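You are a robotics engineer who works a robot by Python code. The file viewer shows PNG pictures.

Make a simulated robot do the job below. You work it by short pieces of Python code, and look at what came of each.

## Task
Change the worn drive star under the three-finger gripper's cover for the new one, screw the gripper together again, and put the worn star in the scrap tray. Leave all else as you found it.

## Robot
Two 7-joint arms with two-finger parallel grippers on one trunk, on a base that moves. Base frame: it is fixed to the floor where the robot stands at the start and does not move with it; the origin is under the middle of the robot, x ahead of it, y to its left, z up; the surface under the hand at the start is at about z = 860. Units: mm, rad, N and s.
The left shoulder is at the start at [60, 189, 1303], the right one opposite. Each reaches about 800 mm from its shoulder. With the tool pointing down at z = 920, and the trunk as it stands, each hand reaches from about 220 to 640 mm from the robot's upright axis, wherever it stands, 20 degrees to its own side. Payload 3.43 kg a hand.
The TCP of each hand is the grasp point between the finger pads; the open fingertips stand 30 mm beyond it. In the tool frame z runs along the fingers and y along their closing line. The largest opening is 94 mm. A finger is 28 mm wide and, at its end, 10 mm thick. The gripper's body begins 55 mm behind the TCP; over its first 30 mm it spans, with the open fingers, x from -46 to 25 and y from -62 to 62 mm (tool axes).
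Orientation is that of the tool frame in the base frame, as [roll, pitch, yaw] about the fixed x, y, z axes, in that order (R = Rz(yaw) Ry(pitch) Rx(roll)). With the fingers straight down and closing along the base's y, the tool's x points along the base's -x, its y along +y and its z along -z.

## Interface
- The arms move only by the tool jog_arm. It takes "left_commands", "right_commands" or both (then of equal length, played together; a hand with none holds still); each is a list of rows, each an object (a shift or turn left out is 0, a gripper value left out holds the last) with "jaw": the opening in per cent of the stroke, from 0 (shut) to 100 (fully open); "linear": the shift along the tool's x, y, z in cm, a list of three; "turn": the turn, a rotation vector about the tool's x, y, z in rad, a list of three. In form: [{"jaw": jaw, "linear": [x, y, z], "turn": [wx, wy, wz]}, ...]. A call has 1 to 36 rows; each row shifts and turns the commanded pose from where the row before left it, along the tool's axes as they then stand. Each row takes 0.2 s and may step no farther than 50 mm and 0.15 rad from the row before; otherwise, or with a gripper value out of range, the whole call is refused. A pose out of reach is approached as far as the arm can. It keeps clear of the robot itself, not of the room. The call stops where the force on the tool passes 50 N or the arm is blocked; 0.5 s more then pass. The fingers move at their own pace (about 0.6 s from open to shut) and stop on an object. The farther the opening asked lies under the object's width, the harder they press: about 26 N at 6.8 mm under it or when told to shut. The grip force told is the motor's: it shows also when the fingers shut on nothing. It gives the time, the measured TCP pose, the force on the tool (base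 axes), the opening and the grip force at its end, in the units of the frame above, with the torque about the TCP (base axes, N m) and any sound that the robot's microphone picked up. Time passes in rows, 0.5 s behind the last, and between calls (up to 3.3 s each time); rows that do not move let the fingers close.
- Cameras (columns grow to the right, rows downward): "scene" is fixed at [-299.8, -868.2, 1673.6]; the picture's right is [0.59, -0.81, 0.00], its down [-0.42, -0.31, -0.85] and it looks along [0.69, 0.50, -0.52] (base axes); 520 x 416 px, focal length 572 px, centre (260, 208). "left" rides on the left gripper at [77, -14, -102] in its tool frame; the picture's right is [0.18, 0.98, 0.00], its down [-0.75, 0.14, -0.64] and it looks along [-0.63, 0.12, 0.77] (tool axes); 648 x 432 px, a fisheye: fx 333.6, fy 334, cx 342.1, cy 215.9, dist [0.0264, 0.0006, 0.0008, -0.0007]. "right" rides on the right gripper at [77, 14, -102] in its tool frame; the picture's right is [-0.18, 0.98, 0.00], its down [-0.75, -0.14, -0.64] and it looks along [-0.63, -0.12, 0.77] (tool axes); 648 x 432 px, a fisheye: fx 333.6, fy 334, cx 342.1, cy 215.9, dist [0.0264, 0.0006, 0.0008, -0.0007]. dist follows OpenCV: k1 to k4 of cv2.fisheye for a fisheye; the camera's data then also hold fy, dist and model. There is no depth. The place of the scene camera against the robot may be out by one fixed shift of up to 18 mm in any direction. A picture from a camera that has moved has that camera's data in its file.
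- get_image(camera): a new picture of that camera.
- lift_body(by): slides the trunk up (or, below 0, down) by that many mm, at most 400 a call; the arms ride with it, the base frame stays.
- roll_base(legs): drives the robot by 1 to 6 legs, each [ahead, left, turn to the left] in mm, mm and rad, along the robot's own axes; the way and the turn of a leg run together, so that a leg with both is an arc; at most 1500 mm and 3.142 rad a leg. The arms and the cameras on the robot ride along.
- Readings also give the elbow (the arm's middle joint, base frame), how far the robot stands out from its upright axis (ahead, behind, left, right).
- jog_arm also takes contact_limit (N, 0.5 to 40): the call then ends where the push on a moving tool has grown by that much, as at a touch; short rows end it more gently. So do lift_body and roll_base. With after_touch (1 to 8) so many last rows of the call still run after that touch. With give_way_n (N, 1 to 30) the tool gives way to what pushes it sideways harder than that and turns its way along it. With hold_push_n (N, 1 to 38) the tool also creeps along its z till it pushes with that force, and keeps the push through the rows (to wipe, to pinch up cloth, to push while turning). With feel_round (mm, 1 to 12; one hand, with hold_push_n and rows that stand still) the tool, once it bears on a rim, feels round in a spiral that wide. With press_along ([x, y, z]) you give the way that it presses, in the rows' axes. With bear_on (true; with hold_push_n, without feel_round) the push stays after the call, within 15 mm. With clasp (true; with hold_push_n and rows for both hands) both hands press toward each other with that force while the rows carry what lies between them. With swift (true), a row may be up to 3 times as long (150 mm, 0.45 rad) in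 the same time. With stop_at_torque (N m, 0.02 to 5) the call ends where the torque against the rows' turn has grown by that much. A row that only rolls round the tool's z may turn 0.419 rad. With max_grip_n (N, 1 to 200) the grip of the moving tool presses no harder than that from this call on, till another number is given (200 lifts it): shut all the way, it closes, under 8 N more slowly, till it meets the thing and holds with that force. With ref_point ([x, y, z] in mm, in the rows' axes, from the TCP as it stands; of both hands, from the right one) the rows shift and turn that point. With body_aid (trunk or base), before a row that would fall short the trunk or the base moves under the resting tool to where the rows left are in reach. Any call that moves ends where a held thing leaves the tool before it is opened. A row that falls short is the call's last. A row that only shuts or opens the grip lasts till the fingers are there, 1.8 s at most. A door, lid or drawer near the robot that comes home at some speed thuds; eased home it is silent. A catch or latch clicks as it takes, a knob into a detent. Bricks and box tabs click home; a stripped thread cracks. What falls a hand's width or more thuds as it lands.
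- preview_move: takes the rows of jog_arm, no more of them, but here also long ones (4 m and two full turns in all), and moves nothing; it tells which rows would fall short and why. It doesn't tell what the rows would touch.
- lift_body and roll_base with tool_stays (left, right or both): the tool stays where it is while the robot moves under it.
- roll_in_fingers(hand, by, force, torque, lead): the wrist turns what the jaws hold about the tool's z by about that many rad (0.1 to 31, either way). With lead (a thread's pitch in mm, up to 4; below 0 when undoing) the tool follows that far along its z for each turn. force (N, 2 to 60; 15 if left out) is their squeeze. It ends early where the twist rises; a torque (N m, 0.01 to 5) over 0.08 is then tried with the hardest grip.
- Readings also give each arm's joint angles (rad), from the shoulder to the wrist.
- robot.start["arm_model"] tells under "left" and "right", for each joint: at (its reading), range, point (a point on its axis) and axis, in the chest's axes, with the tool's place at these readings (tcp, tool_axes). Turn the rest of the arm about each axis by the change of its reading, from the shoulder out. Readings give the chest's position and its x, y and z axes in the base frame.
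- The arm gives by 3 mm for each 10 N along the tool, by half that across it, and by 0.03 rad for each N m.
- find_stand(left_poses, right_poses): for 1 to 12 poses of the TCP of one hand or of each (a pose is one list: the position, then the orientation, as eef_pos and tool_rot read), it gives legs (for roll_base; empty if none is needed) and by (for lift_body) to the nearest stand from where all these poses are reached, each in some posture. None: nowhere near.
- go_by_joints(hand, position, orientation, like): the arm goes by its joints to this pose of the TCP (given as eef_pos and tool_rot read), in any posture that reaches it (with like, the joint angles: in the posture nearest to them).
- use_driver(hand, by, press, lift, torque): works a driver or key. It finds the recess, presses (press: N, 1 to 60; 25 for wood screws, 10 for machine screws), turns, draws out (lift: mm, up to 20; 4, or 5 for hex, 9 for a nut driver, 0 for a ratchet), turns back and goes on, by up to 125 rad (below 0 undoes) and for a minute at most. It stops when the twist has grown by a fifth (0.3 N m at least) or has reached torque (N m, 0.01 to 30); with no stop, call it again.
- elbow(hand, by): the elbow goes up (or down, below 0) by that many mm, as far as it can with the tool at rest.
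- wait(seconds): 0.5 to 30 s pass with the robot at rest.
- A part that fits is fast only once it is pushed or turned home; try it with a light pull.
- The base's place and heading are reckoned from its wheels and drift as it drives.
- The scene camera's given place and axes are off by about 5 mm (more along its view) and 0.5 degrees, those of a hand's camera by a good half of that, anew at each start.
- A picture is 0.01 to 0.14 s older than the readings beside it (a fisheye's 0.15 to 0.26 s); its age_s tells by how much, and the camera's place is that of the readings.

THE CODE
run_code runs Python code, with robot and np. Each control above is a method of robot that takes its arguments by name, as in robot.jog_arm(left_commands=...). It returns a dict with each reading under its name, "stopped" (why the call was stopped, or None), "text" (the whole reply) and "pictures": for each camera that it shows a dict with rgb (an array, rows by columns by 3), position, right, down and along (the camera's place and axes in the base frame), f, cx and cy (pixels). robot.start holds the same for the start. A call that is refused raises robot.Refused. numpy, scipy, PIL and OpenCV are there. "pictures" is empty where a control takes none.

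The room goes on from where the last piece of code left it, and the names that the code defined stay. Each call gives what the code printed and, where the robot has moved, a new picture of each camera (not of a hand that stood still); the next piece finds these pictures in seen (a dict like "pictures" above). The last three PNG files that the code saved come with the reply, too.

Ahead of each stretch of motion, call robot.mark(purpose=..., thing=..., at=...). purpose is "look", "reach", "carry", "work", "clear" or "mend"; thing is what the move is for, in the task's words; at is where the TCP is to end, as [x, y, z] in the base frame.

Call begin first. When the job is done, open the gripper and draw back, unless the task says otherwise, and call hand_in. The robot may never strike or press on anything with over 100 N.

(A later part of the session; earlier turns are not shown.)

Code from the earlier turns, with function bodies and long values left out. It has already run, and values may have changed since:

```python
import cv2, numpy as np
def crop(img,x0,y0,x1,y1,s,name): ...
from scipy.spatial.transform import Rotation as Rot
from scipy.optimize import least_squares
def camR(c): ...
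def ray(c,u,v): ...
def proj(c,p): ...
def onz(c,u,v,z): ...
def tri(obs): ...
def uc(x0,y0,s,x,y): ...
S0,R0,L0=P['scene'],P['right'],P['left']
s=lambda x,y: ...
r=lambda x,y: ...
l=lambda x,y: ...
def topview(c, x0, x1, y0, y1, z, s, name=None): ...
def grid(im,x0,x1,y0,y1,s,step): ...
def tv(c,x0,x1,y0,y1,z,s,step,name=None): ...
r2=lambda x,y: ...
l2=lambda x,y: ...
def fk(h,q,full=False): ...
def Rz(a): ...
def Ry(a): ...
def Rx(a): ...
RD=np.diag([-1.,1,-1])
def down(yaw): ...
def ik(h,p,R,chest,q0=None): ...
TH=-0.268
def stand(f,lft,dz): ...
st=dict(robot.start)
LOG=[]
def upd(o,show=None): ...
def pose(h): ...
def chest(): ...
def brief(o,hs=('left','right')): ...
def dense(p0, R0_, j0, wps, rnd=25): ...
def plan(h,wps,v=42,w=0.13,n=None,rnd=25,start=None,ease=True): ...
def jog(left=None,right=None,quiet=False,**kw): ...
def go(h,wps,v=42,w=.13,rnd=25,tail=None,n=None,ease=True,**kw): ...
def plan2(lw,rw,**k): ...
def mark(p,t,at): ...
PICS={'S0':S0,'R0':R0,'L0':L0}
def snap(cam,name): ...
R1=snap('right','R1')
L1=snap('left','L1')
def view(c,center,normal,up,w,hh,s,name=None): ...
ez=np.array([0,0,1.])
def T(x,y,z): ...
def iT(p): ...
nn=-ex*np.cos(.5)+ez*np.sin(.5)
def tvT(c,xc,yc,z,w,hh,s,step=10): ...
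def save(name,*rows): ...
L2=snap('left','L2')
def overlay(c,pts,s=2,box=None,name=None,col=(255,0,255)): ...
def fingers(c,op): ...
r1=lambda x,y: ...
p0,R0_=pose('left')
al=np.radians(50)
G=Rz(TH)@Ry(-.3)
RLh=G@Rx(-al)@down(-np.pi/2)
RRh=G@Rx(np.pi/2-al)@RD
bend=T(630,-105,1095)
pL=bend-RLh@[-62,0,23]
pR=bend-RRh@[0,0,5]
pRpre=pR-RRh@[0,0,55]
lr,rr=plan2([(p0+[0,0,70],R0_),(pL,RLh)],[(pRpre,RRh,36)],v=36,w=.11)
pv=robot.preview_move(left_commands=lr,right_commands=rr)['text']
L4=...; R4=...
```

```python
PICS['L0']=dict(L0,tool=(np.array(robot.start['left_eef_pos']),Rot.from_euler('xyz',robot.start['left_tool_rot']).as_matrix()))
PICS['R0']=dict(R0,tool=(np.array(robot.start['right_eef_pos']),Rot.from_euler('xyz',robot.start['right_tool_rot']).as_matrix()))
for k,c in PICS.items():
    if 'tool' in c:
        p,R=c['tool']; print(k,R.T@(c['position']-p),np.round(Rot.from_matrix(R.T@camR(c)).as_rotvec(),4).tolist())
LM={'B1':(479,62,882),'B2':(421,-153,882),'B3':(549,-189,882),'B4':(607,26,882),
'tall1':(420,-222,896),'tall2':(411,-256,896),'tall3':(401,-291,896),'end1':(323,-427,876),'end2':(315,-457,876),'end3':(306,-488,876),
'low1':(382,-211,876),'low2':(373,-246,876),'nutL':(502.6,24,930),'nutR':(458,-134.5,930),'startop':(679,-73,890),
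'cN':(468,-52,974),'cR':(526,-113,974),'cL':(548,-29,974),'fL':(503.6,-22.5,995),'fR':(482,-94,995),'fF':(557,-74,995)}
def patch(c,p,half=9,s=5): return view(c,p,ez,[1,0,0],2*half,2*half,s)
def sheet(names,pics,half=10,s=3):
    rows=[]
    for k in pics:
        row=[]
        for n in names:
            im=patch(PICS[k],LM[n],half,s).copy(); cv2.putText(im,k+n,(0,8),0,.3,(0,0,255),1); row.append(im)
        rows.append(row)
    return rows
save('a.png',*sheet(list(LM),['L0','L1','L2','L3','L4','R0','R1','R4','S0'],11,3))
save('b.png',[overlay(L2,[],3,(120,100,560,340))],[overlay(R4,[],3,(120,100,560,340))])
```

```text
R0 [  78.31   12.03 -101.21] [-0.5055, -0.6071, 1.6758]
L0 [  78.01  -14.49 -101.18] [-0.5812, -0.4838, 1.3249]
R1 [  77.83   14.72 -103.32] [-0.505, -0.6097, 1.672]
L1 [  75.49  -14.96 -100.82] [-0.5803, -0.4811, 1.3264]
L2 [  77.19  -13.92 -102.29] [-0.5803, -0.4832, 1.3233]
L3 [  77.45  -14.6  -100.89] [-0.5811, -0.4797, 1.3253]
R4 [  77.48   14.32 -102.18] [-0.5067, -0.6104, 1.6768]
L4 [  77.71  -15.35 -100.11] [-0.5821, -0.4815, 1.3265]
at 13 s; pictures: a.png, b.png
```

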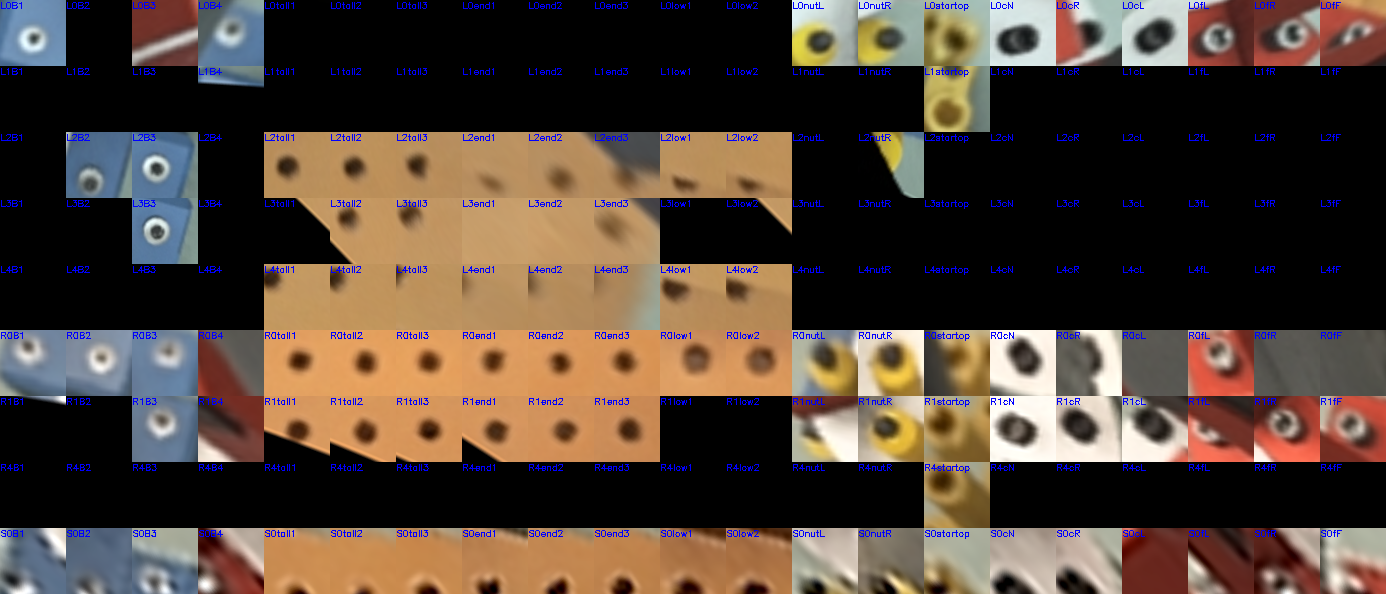

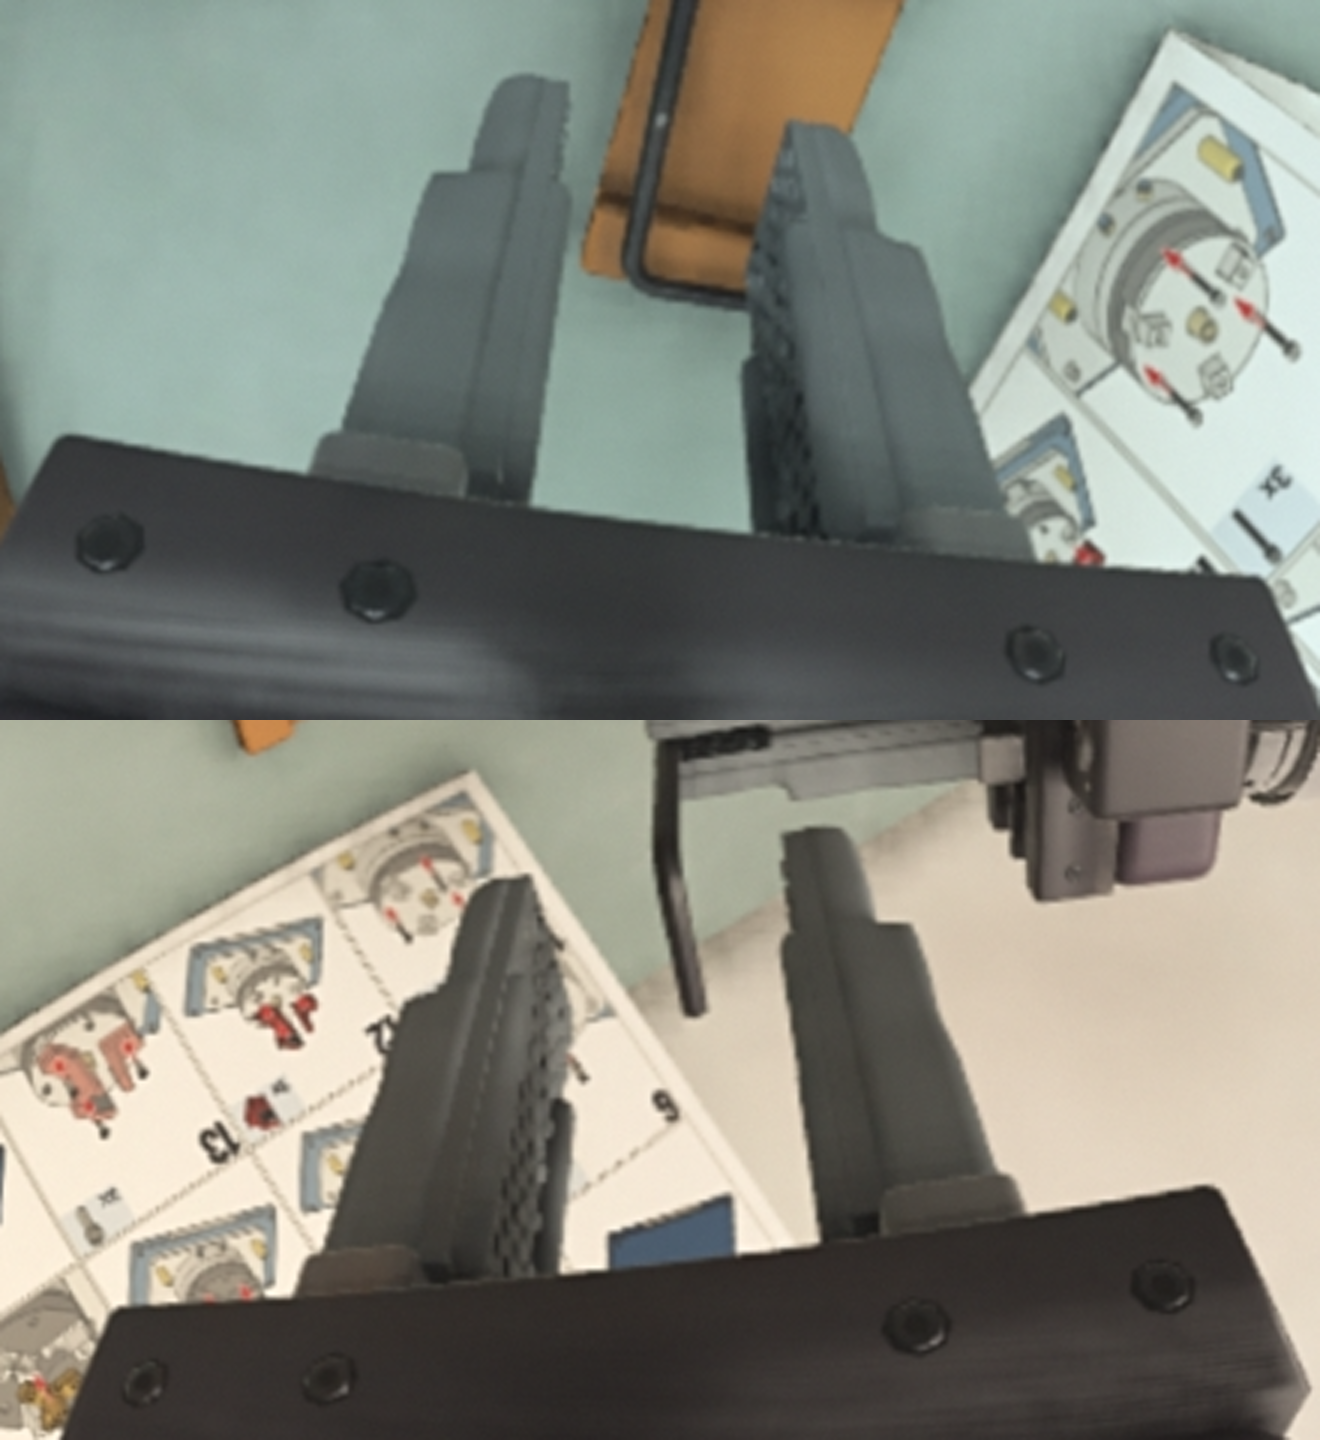

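```python
for i in range(3):
    g=robot.get_image(camera='right'); c=g['pictures']['right']; print(c['position'],c['along'].tolist(),[ (k,g[k]) for k in g if k in('t','right_eef_pos','right_tool_rot')])
print(seen['right']['position'],seen['right']['along'].tolist(), g.keys())
a=view(L4,T(850,-230,950),nn,ez,420,270,3)
b=view(R4,T(850,-230,950),nn,ez,420,270,3)
save('a.png',a);save('b.png',b)
```

```text
[ 445.5 -325.1 1198.7] [0.8775, 0.1744, -0.4468] []
[ 445.5 -325.1 1198.7] [0.8775, 0.1744, -0.4468] []
[ 445.5 -325.1 1198.7] [0.8775, 0.1744, -0.4468] []
[ 445.5 -325.1 1198.7] [0.8775, 0.1744, -0.4468] dict_keys(['stopped', 'text', 'taken', 'pictures'])
at 13 s; pictures: a.png, b.png
```

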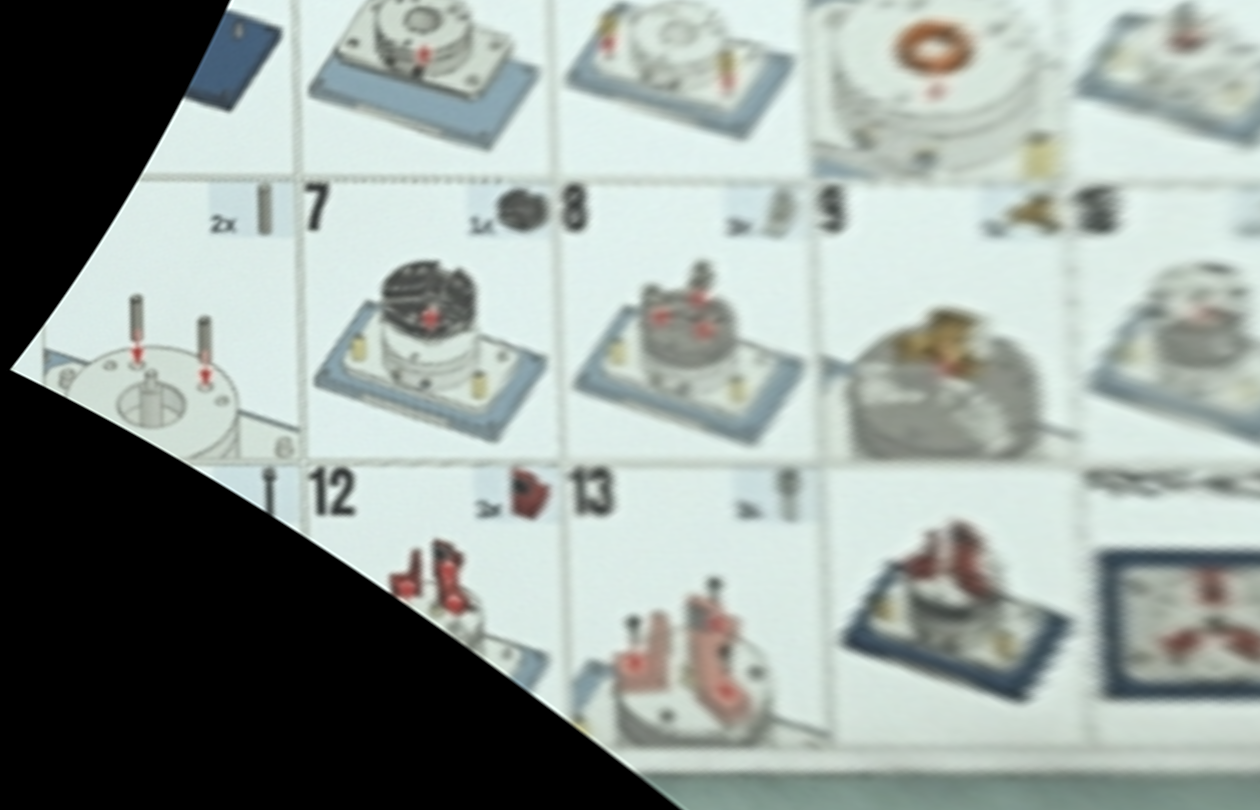

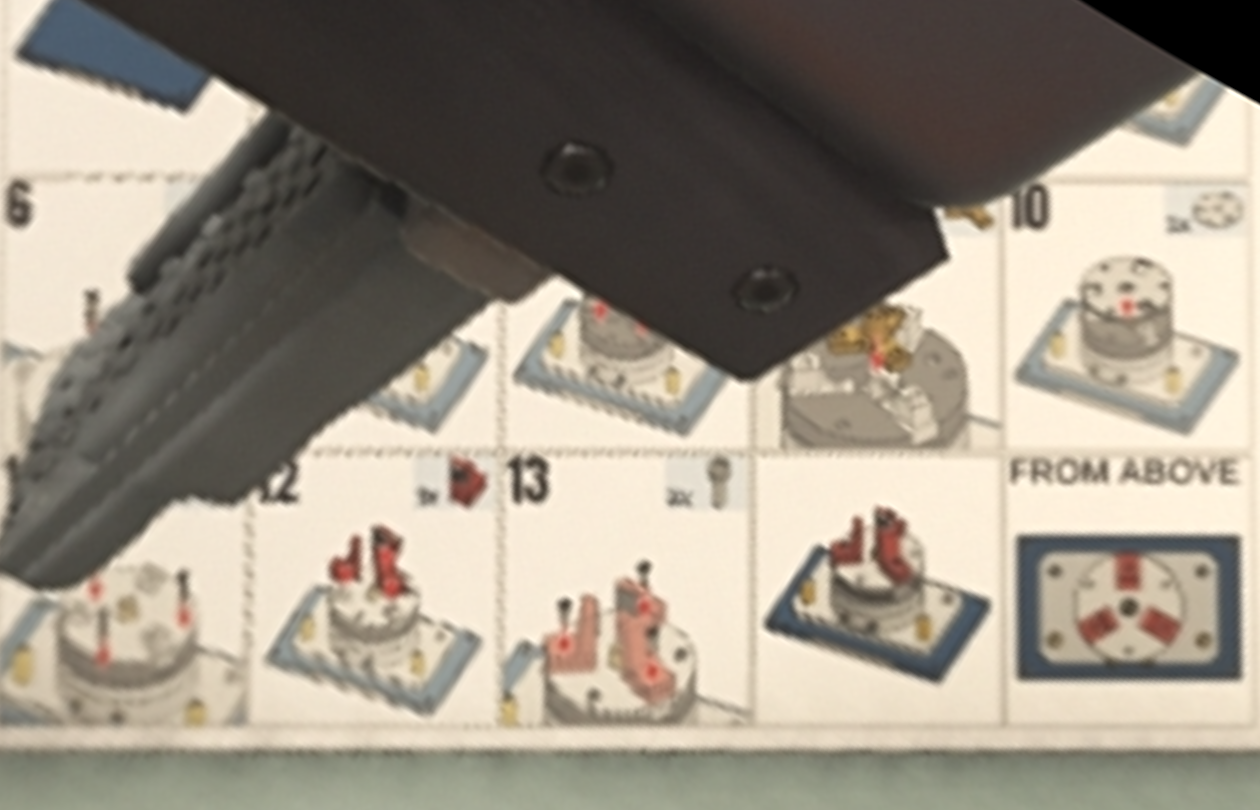

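```python
def blob(c,p,r,search=6,dark=True,s=6,ring=1.7):
    # centre of a round dark (or light) spot lying on the level of p; returns pixel and point
    p=np.array(p,float); half=search+r*ring+1
    im=view(c,p,ez,[1,0,0],2*half,2*half,s).astype(np.float32).mean(2)
    n=int(r*ring*s); yy,xx=np.mgrid[-n:n+1,-n:n+1]/s; d=np.hypot(xx,yy)
    a=np.clip((r-d)*s/2+.5,0,1); b=np.clip((r*ring-d)*s/2+.5,0,1)-a
    k=a/a.sum()-b/b.sum(); k=-k if dark else k
    m=cv2.filter2D(im,-1,k.astype(np.float32))
    Y,X=np.mgrid[:m.shape[0],:m.shape[1]]; m[np.hypot(X/s-half,Y/s-half)>search]=-1e9
    i,j=np.unravel_index(m.argmax(),m.shape)
    def sub(a,b,c_): 
        d_=a-2*b+c_; return 0 if abs(d_)<1e-9 or min(a,c_)<-1e8 else .5*(a-c_)/d_
    fi=i+sub(m[i-1,j],m[i,j],m[i+1,j]); fj=j+sub(m[i,j-1],m[i,j],m[i,j+1])
    q=p+[half-fi/s,half-fj/s,0]
    return proj(c,q),q,m.max()
OBS=[] # (pic, landmark, u, v, sigma)
def addblob(pic,n,r,dark=True,sig=.4,p=None,search=6,ring=1.7,c=None):
    uv,q,sc=blob(c or PICS[pic],LM[n] if p is None else p,r,search,dark,ring=ring)
    OBS.append((pic,n,uv[0],uv[1],sig)); return q,sc
for pic,ns in {'L0':['B1','B4'],'L2':['B2','B3'],'L3':['B3'],'R0':['B1','B2','B3'],'R1':['B3']}.items():
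    for n in ns: print(pic,n,*addblob(pic,n,4.6,False,search=7,ring=1.4))
for pic,ns in {'L2':['tall1','tall2','tall3'],'L3':['tall2','tall3'],'R0':['tall1','tall2','tall3','end1','end2','end3'],'R1':['tall1','tall2','tall3','end1','end2','end3']}.items():
    for n in ns: print(pic,n,*addblob(pic,n,3.3,search=8,sig=.4))
for n in ['tall1','tall2','tall3']: print('L4',n,*addblob('L4',n,3.3,p=np.array(LM[n])+[6,8,0],sig=.6))
for pic,ns in {'L0':['nutL','nutR','startop'],'R0':['nutL','nutR'],'R1':['nutR','startop'],'L1':['startop'],'R4':['startop']}.items():
    for n in ns: print(pic,n,*addblob(pic,n,3.7,search=7,sig=.7))
for pic,ns in {'L0':['cN','cL'],'R0':['cN'],'R1':['cN','cR','cL']}.items():
    for n in ns: print(pic,n,*addblob(pic,n,5,search=5,sig=.6))
for pic,ns in {'L0':['fL','fR'],'R0':['fL'],'R1':['fR','fF']}.items():
    for n in ns: print(pic,n,*addblob(pic,n,4.3,False,search=5,sig=.7,ring=1.3))
save('a.png',[overlay(L1,[],6,(190,100,260,170)),overlay(L1,[],6,(420,140,490,210)),overlay(R1,[],6,(200,145,270,215))],[overlay(R1,[],6,(430,110,500,180)),overlay(L2,[],6,(260,110,330,180)),overlay(L2,[],6,(365,125,435,195))],[overlay(R4,[],6,(250,140,320,210)),overlay(R4,[],6,(365,120,435,190))])
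```

```text
L0 B1 [476.84  62.41 882.  ] 41.123024
L0 B4 [606.49  27.3  882.  ] 37.467827
L2 B2 [ 415.56 -150.12  882.  ] 16.880972
L2 B3 [ 547.95 -185.87  882.  ] 40.813835
L3 B3 [ 549.   -186.08  882.  ] 36.382458
R0 B1 [482.58  63.32 882.  ] 27.971403
R0 B2 [ 422.26 -153.56  882.  ] 38.793087
R0 B3 [ 551.41 -190.11  882.  ] 25.885725
R1 B3 [ 550.59 -187.88  882.  ] 34.944378
L2 tall1 [ 419.65 -218.59  896.  ] 71.15408
L2 tall2 [ 410.4 -252.8  896. ] 69.85463
L2 tall3 [ 401.07 -286.91  896.  ] 62.578407
L3 tall2 [ 415.6  -250.76  896.  ] 64.94247
L3 tall3 [ 406.11 -284.89  896.  ] 51.82527
R0 tall1 [ 420.79 -222.81  896.  ] 80.48596
R0 tall2 [ 411.27 -256.76  896.  ] 76.03744
R0 tall3 [ 401.48 -290.97  896.  ] 73.685905
R0 end1 [ 323.83 -426.26  876.  ] 68.36343
R0 end2 [ 315.12 -456.69  876.  ] 68.76969
R0 end3 [ 306.51 -486.95  876.  ] 67.46758
R1 tall1 [ 420.21 -222.45  896.  ] 64.240456
R1 tall2 [ 409.98 -256.73  896.  ] 77.81058
R1 tall3 [ 400.69 -291.01  896.  ] 83.92926
R1 end1 [ 322.35 -427.32  876.  ] 72.65014
R1 end2 [ 314.42 -458.31  876.  ] 66.781654
R1 end3 [ 305.79 -488.58  876.  ] 69.004974
L4 tall1 [ 426.24 -213.14  896.  ] 76.252914
L4 tall2 [ 417.33 -246.33  896.  ] 69.13187
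L4 tall3 [ 408.63 -279.11  896.  ] 62.157143
L0 nutL [499.91  25.81 930.  ] 83.71496
L0 nutR [ 456.19 -133.47  930.  ] 68.734406
L0 startop [676.76 -72.42 890.  ] 64.509285
R0 nutL [504.36  23.98 930.  ] 66.54972
R0 nutR [ 460.61 -134.68  930.  ] 78.37742
R1 nutR [ 458.45 -132.94  930.  ] 77.7962
R1 startop [681.22 -68.02 890.  ] 63.203297
L1 startop [673.85 -69.65 890.  ] 60.03584
R4 startop [683.79 -68.04 890.  ] 65.02545
L0 cN [465.66 -49.92 974.  ] 123.48405
L0 cL [546.67 -28.17 974.  ] 115.22677
R0 cN [469.98 -52.35 974.  ] 137.14064
R1 cN [467.63 -50.1  974.  ] 126.095985
R1 cR [ 527.01 -110.    974.  ] 130.42323
R1 cL [548.65 -28.55 974.  ] 96.29585
L0 fL [501.02 -18.24 995.  ] 31.56645
L0 fR [481.44 -91.59 995.  ] 23.06248
R0 fL [504.79 -23.26 995.  ] 38.884827
R1 fR [483.59 -95.79 995.  ] 18.315445
R1 fF [557.96 -76.83 995.  ] 23.65947
at 13 s; pictures: a.png
```

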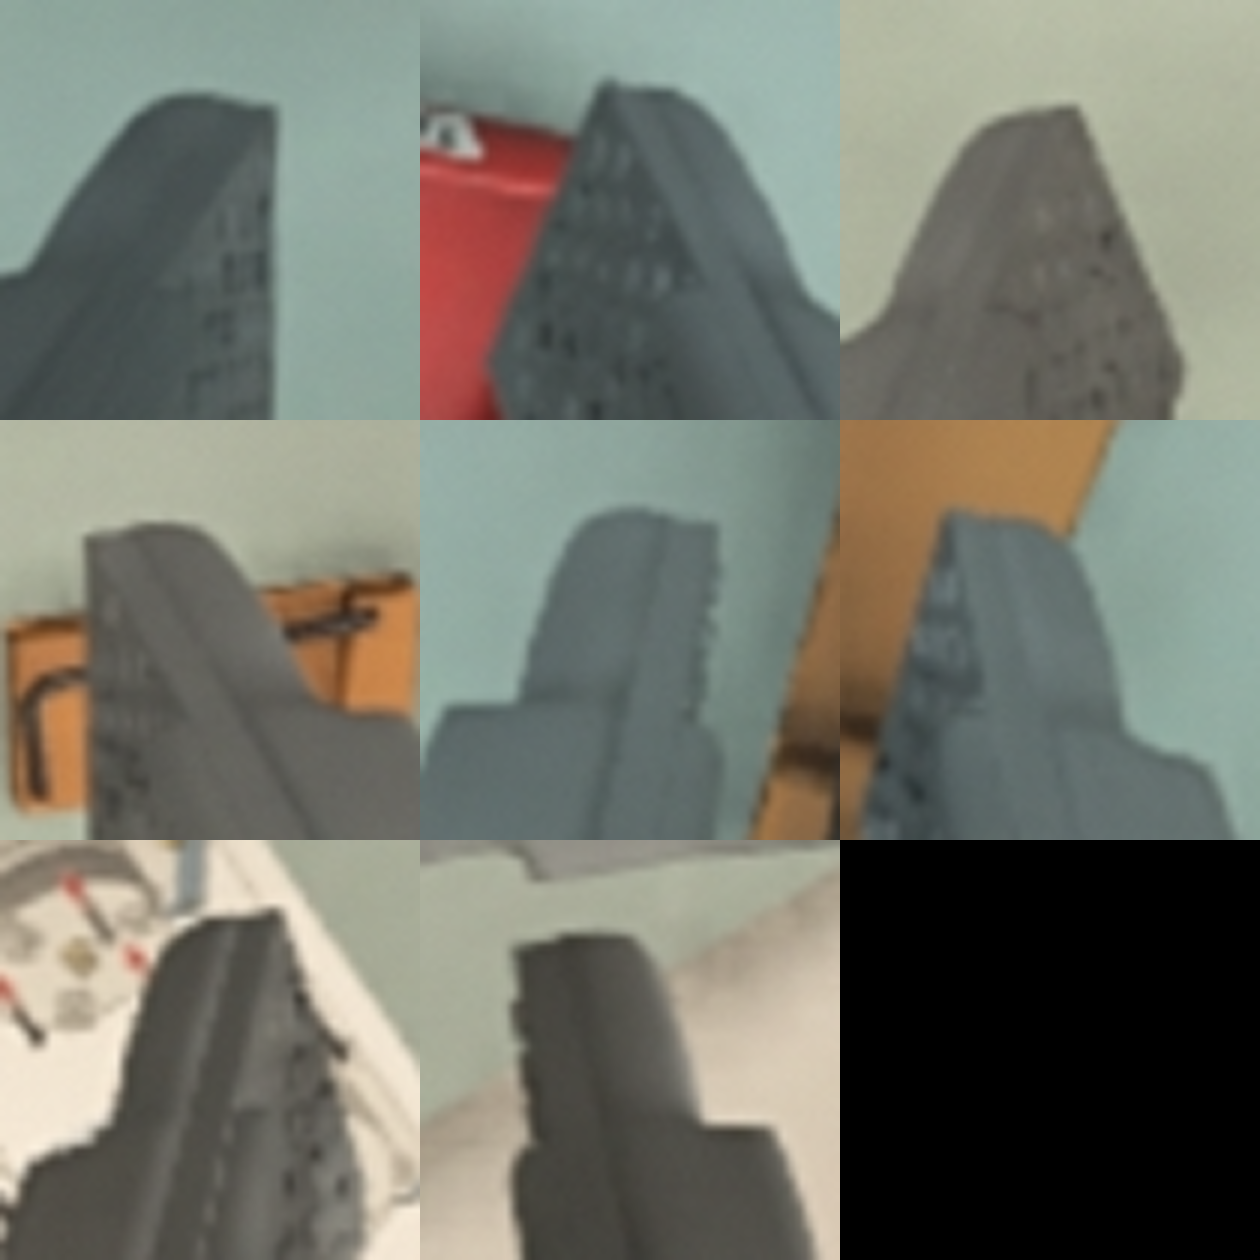

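```python
GF=[] # (hand, kind, side, opening, u, v)
def g6(x0,y0,X,Y,ox,oy): return uc(x0,y0,6,X-ox,Y-oy)
GF+=[('left','tipn',-1,94,*g6(190,100,278,106,0,0)),('left','tipn',1,94,*g6(420,140,606,78,420,0)),('left','tipf',1,94,*g6(420,140,487,368,420,0)),
('right','tipn',-1,94.1,*g6(200,145,1079,104,840,0)),('right','tipf',-1,94.1,*g6(200,145,1186,362,840,0)),('right','tipn',1,94.1,*g6(430,110,84,536,0,420)),
('left','tipn',-1,29.7,*g6(260,110,720,523,420,420)),('left','tipn',1,29.7,*g6(365,125,946,509,840,420)),
('right','tipn',-1,36.3,*g6(250,140,279,908,0,840)),('right','tipn',1,36.3,*g6(365,120,511,946,420,840))]
for h,oy,L_ in [('left',0,[(110,542),(378,591),(1035,654),(1234,658)]),('right',720,[(145,1381),(330,1378),(917,1326),(1163,1285)])]:
    for (x,y),k,sd in zip(L_,['s1','s2','s2','s1'],[-1,-1,1,1]): GF.append((h,k,sd,0,*uc(120,100,3,x,y-oy)))
NOM={}
for h,ini in(('left','L'),('right','R')):
    cs=[c for k,c in PICS.items() if k[0]==ini and 'tool' in c]
    NOM[h]=(np.array([77.3,-14.4 if h=='left' else 14.4,-101.6]),Rot.from_matrix([c['tool'][1].T@camR(c) for c in cs]).mean().as_matrix())
def hand_of(k): return {'L':'left','R':'right'}[k[0]]
def toolavg(k):
    c=PICS[k]; h=hand_of(k); p1,R1_=c['tool']
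    R2=Rot.from_matrix(camR(c)@NOM[h][1].T).as_matrix(); p2=c['position']-R2@NOM[h][0]
    return (p1+p2)/2,Rot.from_matrix([R1_,R2]).mean().as_matrix()
def mk(c,p,R):
    d=dict(c); d['position']=p; d['right'],d['down'],d['along']=R.T; return d
CAL={'left':np.zeros(6),'right':np.zeros(6)}; PERT={}
def mount(h,x): return NOM[h][0]+x[:3],NOM[h][1]@Rot.from_rotvec(x[3:]).as_matrix()
def C(k,cal=None,pert=None):
    h=hand_of(k); p,R=TA[k] if k in TA else toolavg(k); t,Rm=mount(h,(cal or CAL)[h])
    e=PERT.get(k,np.zeros(6)) if pert is None else pert
    R=Rot.from_rotvec(e[3:]).as_matrix()@R; p=p+e[:3]
    d=mk(PICS[k],p+R@t,R@Rm); d['tool']=(p,R); return d
def CT(h,img=None,cal=None):
    c=PICS['L1' if h=='left' else 'R1'] if img is None else PICS[img]
    d=mk(c,*mount(h,(cal or CAL)[h])); d['tool']=(np.zeros(3),np.eye(3)); return d
TA={}; GP=np.array([11,0,25,45,-60,22,-65.]); EXTRA=[]
def BA(verbose=True):
    global GP
    pics=sorted({o_[0] for o_ in OBS}); lms=sorted({o_[1] for o_ in OBS})
    for k in pics: TA[k]=toolavg(k)
    x0=np.r_[CAL['left'],CAL['right'],GP,np.zeros(3),np.concatenate([PERT.get(k,np.zeros(6)) for k in pics]),np.concatenate([LM[n] for n in lms])]
    def un(x):
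        cal={'left':x[:6],'right':x[6:12]}; gp=x[12:19]; od=x[19:22]
        pe={k:x[22+6*i:28+6*i] for i,k in enumerate(pics)}; o_=22+6*len(pics)
        return cal,gp,od,pe,{n:x[o_+3*i:o_+3*i+3] for i,n in enumerate(lms)}
    def f(x,det=False):
        cal,gp,od,pe,lm=un(x); res=[];D=[]
        cams={k:C(k,cal,pe[k]) for k in pics}
        for k in pics:
            ob=[o_ for o_ in OBS if o_[0]==k]; Pq=np.array([lm[o_[1]] for o_ in ob])
            if k in('L0','R0'): Pq=Pq@Rz(od[2]).T+[od[0],od[1],0]
            e=proj(cams[k],Pq)-np.array([o_[2:4] for o_ in ob]); res.append((e/np.array([o_[4] for o_ in ob])[:,None]).ravel()); D+=[(k,o_[1],ee) for o_,ee in zip(ob,e)]
        ct={h:CT(h,None,cal) for h in cal}
        for h,k,sd,op,u,v in GF:
            q={'tipn':[gp[0],sd*(op/2+gp[1]),30],'tipf':[-gp[0],sd*(op/2+gp[1]),30],'s1':[gp[2],sd*gp[3],gp[4]],'s2':[gp[2],sd*gp[5],gp[6]]}[k]
            e=proj(ct[h],q)-[u,v]; res.append(e/.5); D.append((h,k,e))
        for h in cal: res+= [cal[h][:3]/2.,cal[h][3:]/.004]
        res+=[[gp[1]/.7,(gp[2]-25)/1.5],od/[3,3,.006]]
        for k in pics: res+=[pe[k][:3]/.4,pe[k][3:]/.0013]
        for fn in EXTRA: res.append(fn(lm))
        return D if det else np.concatenate(res)
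    o_=least_squares(f,x0,x_scale='jac',loss='soft_l1',f_scale=2,max_nfev=25)
    cal,gp,od,pe,lm=un(o_.x); CAL.update(cal); GP=gp; PERT.update(pe); LM.update(lm)
    sd=np.sqrt(np.diag(np.linalg.pinv(o_.jac.T@o_.jac)))
    if verbose:
        for i,h in enumerate(cal): print(h,cal[h][:3],cal[h][3:]*1000,'sd',sd[6*i:6*i+3],sd[6*i+3:6*i+6]*1000)
        print('gp',gp,'odo',od[:2],od[2]*1000,'cost',o_.cost,len(o_.fun))
        print([(a,b,np.round(e,1).tolist()) for a,b,e in f(o_.x,True) if np.abs(e).max()>1])
        for i,n in enumerate(lms): j=22+6*len(pics)+3*i; print(n,iT(lm[n]),sd[j:j+3])
EXTRA.append(lambda lm:np.array([lm['B1'][2]-lm['B2'][2],lm['B2'][2]-lm['B3'][2],lm['B3'][2]-lm['B4'][2],lm['tall1'][2]-lm['tall2'][2],lm['tall2'][2]-lm['tall3'][2],lm['end1'][2]-lm['end2'][2],lm['end2'][2]-lm['end3'][2],lm['cN'][2]-lm['cL'][2],lm['cN'][2]-lm['cR'][2],lm['fL'][2]-lm['fR'][2],lm['fL'][2]-lm['fF'][2]])/.2)
BA()
```

```text
left [-2.09  0.88  2.78] [-4.85 -0.47  0.23] sd [0.43 0.25 0.48] [2.4  1.66 1.15]
right [ 4.57  1.14 -1.35] [-2.95 -4.79 -4.01] sd [0.46 0.27 0.51] [2.01 1.66 1.29]
gp [ 13.63   0.88  23.44  39.95 -63.47  21.91 -63.55] odo [ 3.44 -0.73] -2.135440344784237 cost 22.79318052136869 210
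[('left', 'tipf', [-0.0, -1.2])]
B1 [442.69 189.47 879.45] [0.96 0.69 0.79]
B2 [442.85 -36.86 879.43] [0.8  0.53 0.77]
B3 [579.14 -36.71 879.38] [0.46 0.41 0.77]
B4 [577.5  189.96 879.38] [1.   0.96 0.8 ]
cL [535.11 119.29 969.86] [0.86 0.79 0.88]
cN [462.15  76.67 969.86] [0.78 0.67 0.88]
cR [535.68  34.51 969.86] [1.  1.  0.9]
end1 [ 421.1  -329.84  872.49] [0.89 1.28 2.86]
end2 [ 421.3  -362.24  872.48] [0.93 1.47 2.86]
end3 [ 421.02 -394.25  872.48] [0.98 1.68 2.86]
fF [557.69  76.64 989.25] [1.24 1.3  0.92]
fL [489.15 115.63 989.25] [0.95 0.81 0.9 ]
fR [489.79  38.41 989.23] [0.81 0.84 0.9 ]
nutL [475.19 159.48 925.85] [1.09 0.85 1.52]
nutR [475.4   -6.6  925.82] [0.86 0.71 1.21]
startop [671.89 112.64 888.59] [0.95 0.66 1.37]
tall1 [ 461.49 -103.79  890.61] [0.63 0.49 0.69]
tall2 [ 461.22 -139.84  890.58] [0.63 0.5  0.69]
tall3 [ 461.16 -176.08  890.61] [0.63 0.54 0.7 ]
at 13 s; pictures: none, as the robot has not moved
```

```python
c=C('R4'); pl,Rl=C('L4')['tool']; pr,Rr=c['tool']
def toL(p): return Rl.T@(p-pl)
def onplane(c,u,v,p0,n):
    o_,d=ray(c,u,v); return o_+d*((p0-o_)@n)/(d@n)
a4=lambda x,y:uc(200,20,4,x,y)
for nm,xy in {'long near fingers':(568,360),'long mid':(568,430),'long near bend':(567,490),'short mid':(588,620),'short end':(607,712)}.items():
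    print(nm,'on y=0',toL(onplane(c,*a4(*xy),pl,Rl[:,1])),'on z=25.5',toL(onplane(c,*a4(*xy),pl+25.5*Rl[:,2],Rl[:,2])))
keyL=np.array([[28,0,25.5],[-61,0,25.5],[-61,33,25.5]])@Rl.T+pl
fl=fingers(C('L4'),4.7); fl.append(np.array([[-14,-2.35,30],[-14,-12.35,30]])@Rl.T+pl)
overlay(c,[keyL]+fl+fingers(c,36.3),6,(290,60,440,230),'a.png')
c3=C('L3'); print('tip in L3',CT('left')['position'],onplane(CT('left'),*uc(220,20,4,527,372),np.zeros(3),np.array([0,1.,0])))
c2=C('L2'); save('b.png',tvT(c2,680,-68,875,140,90,8))
print('key in right tool',(keyL-pr)@Rr, Rot.from_matrix(Rr.T@Rl@np.array([[0,0,1],[-1,0,0],[0,-1,0.]])).as_rotvec()*1000)
```

```text
long near fingers on y=0 [-15.83  -0.    25.16] on z=25.5 [-11.8    1.57  25.5 ]
long mid on y=0 [-43.92   0.    24.84] on z=25.5 [-36.97   3.14  25.5 ]
long near bend on y=0 [-63.36   0.    24.76] on z=25.5 [-56.32   3.56  25.5 ]
short mid on y=0 [-96.58  -0.    21.92] on z=25.5 [-64.21  20.61  25.5 ]
short end on y=0 [-114.56    0.     19.95] on z=25.5 [-64.37  37.16  25.5 ]
tip in L3 [ 75.21 -13.52 -98.82] [23.51  0.   29.32]
key in right tool [[ -0.65  -1.71 149.68]
 [ -0.34  -1.96  60.68]
 [-33.34  -2.04  60.56]] [-2.82 -3.46  2.5 ]
at 13 s; pictures: a.png, b.png
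```

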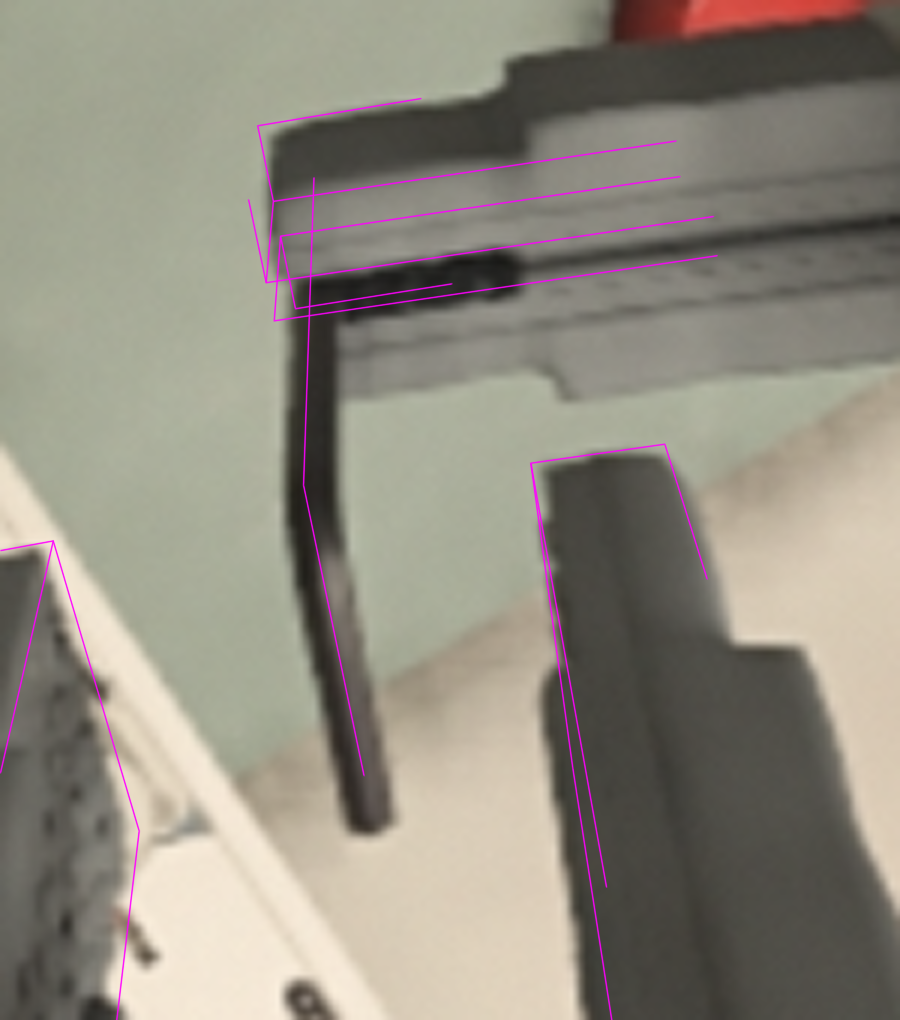

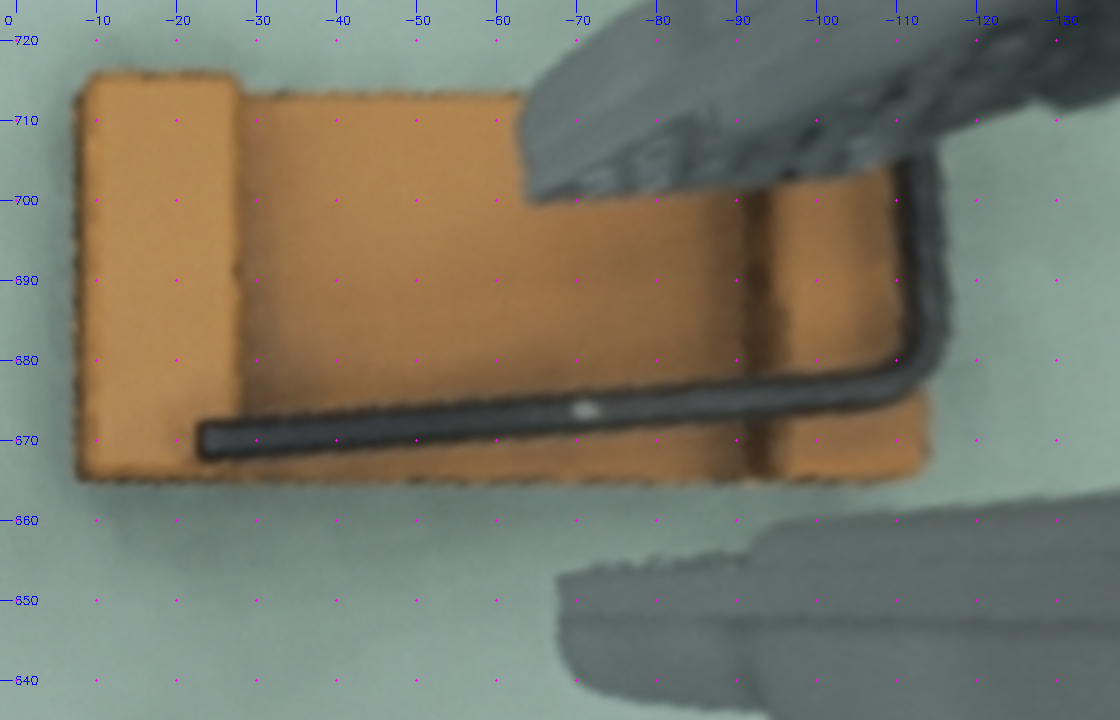

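```python
bendW=pl+Rl@[-65.5,0,25]
RRt=Rl@np.array([[0,0,1],[-1,0,0],[0,-1,0.]])
print(np.linalg.det(RRt))
pRt=bendW-RRt@[0,0,2]
mark('reach','hex key',pRt)
o=go('right',[(pRt,RRt,16)],v=25)
pr2,Rr2=pose('right'); print('err',Rr2.T@(pRt-pr2),Rot.from_matrix(Rr2.T@RRt).as_rotvec()*1000)
R5=snap('right','R5'); c=C('R5'); pr3,Rr3=c['tool']; print('err avg',Rr3.T@(pRt-pr3),Rot.from_matrix(Rr3.T@RRt).as_rotvec()*1000)
overlay(CT('right','R5'),[np.array([[0,0,93],[0,0,2],[-34,0,2]])],5,(270,60,440,270),'a.png')
print(st['left_contact_force'],pose('left')[0]-pl)
```

```text
1.0000000000000009
t 14.9 stopped: None
  right [577.1, -272.5, 1097.0] [2.436, 0.297, 2.869] F [-0.4, -0.5, 0.5] T [-0.03, 0.01, 0.0] open 16.3 0.1 q [0.129, 0.452, 0.698, 1.555, 1.302, 0.77, -1.375]
  > right joints allow a turn about the tool's z of: [4.538, -2.094]
err [0.26 2.32 1.01] [ 3.8  -3.29 -1.37]
err avg [-0.71  2.51  1.39] [ 3.33 -3.08 -2.13]
[0.0, 0.1, 0.2] [0.67 0.33 0.58]
at 15 s; pictures: scene, right, a.png
```

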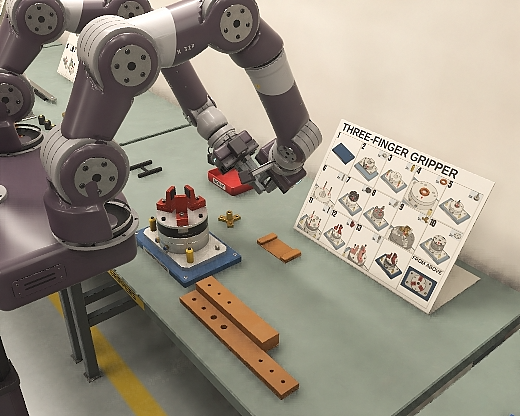

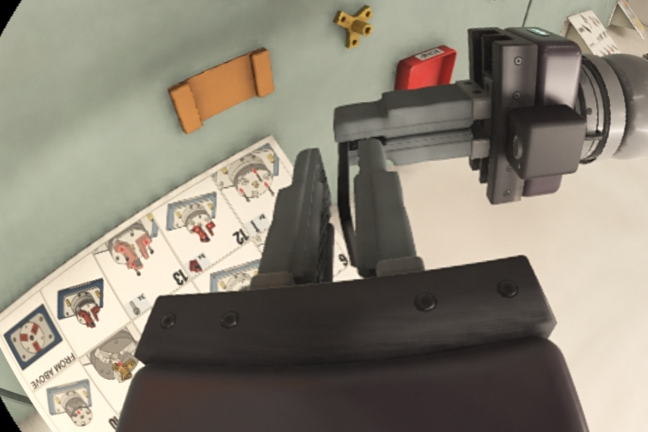

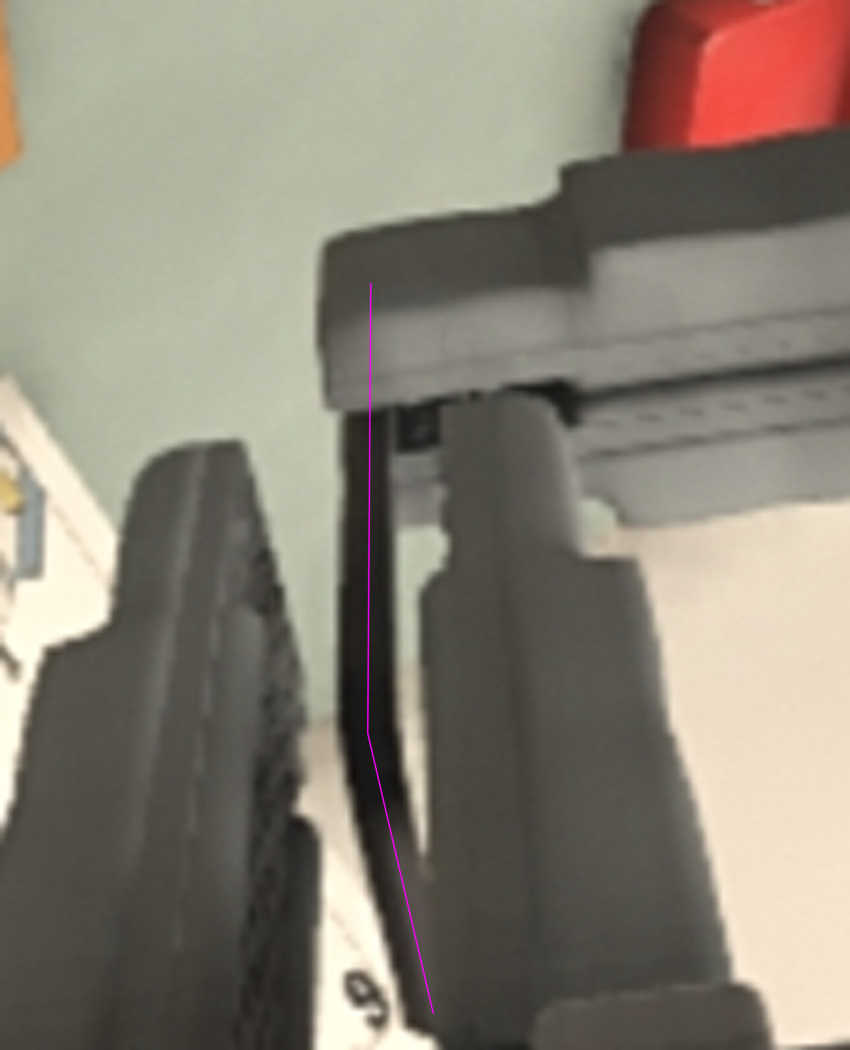

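```python
mark('reach','hex key',pose('right')[0])
o=jog(right=[{'jaw':0}]); print(st['left_contact_force'],st['left_wrist_torque'])
HANDOVER=(pose('left'),pose('right'))
for e in LOG:
    print(e['t'],e['chest position'],e['robot x, y, heading'],np.round(Rot.from_matrix(np.array(e['chest axes']).T).as_rotvec()*1000,1),end=' ')
    for h in('left','right'):
        a,b=fk(h,e[h+'_joint angles']); cR=Rz(-.275); d=np.array(e[h+'_eef_pos'])-(cR@a+[145,-40.6,1302.5])
        print(d,np.round(Rot.from_matrix(Rot.from_euler('xyz',e[h+'_tool_rot']).as_matrix()@(cR@b).T).as_rotvec()*1000,1),end=' ')
    print()
```

```text
t 15.5 stopped: None
  right [577.1, -272.4, 1097.2] [2.442, 0.302, 2.87] F [-0.9, -0.6, -1.0] T [0.05, 0.07, -0.01] open 8.0 25.8 q [0.127, 0.447, 0.7, 1.557, 1.307, 0.764, -1.382]
  > right joints allow a turn about the tool's z of: [4.538, -2.094]
[-0.1, 0.2, -0.6] [-0.04, 0.0, 0.02]
2.1 [145.0, -40.6, 1302.8] [144.2, -40.8, -0.275] [   0.4    1.6 -276.4] [ 0.63  0.07 -2.33] [0.4 3.1 0.4] [ 2.03 -1.76 -1.51] [ 0.9  2.1 -1.9] 
6.0 [144.4, -41.0, 1304.0] [144.1, -40.8, -0.275] [   1.     1.6 -276.4] [ 0.27 -1.39 -1.93] [ 1.6  2.5 -1.8] [ 2.39 -1.98 -0.59] [ 1.6  4.  -1.9] 
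7.5 [144.5, -41.1, 1304.0] [144.1, -40.8, -0.275] [   1.1    1.8 -276.4] [ 1.11 -1.6  -1.33] [ 0.3  1.9 -1. ] [ 2.49 -2.08 -0.59] [ 1.6  4.  -1.9] 
8.4 [144.5, -41.2, 1304.0] [144.1, -40.8, -0.275] [   1.1    1.8 -276.4] [ 0.81 -1.39 -1.71] [ 1.   2.6 -1. ] [ 2.49 -2.08 -0.59] [ 1.6  4.  -1.9] 
9.0 [144.5, -41.1, 1304.0] [144.1, -40.8, -0.275] [   1.1    1.7 -276.4] [ 0.96 -1.73 -1.31] [ 0.7  4.  -1. ] [ 2.39 -2.08 -0.59] [ 1.6  4.  -1.9] 
12.7 [144.7, -40.7, 1303.5] [144.1, -40.8, -0.275] [   0.8    1.8 -276.4] [ 1.94 -1.33 -1.71] [ 2.2  3.4 -0.7] [ 2.3  -2.17 -2.27] [ 0.2  2.4 -2.5] 
14.9 [144.9, -40.7, 1303.5] [144.1, -40.8, -0.275] [   0.7    2.  -276.4] [ 2.46 -1.49 -1.5 ] [ 1.7  2.5 -0.7] [ 3.48 -2.91 -2.8 ] [ 1.9  1.3 -0. ] 
15.5 [144.9, -40.6, 1303.5] [144.1, -40.8, -0.275] [   0.7    1.9 -276.4] [ 1.78 -1.17 -2.11] [ 3.8  1.2 -1.3] [ 2.98 -2.75 -3.22] [ 1.6  3.1 -0.9]
at 16 s; pictures: scene, right
```

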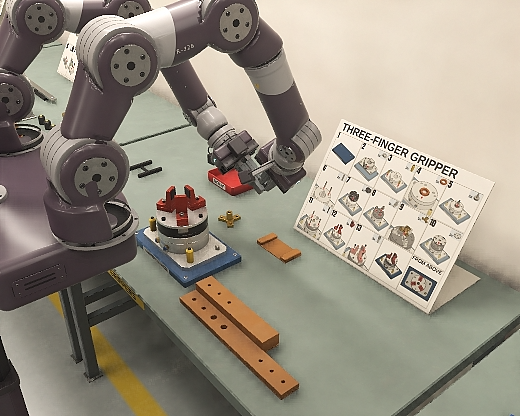

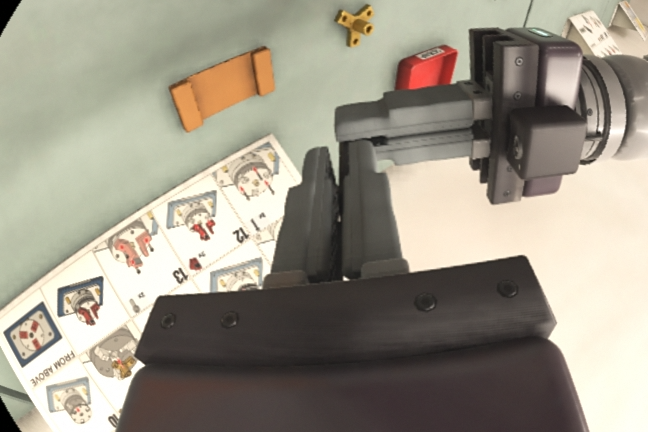

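```python
R6=snap('right','R6')
def gam(im,g=.55): return (255*(im/255.)**g).astype(np.uint8)
save('a.png',[gam(overlay(CT('right','R6'),[],7,(295,100,395,290))),gam(overlay(CT('right','R5'),[],7,(295,100,395,290)))])
c=C('R6'); pl,Rl=C('L4')['tool']
im=view(c,pl+Rl@[-14,0,-10],-Rl[:,0],Rl[:,1],100,50,12); save('b.png',gam(im))
print(robot.get_image(camera='right')['text'])
```

```text
taken
at 16 s; pictures: a.png, b.png
```

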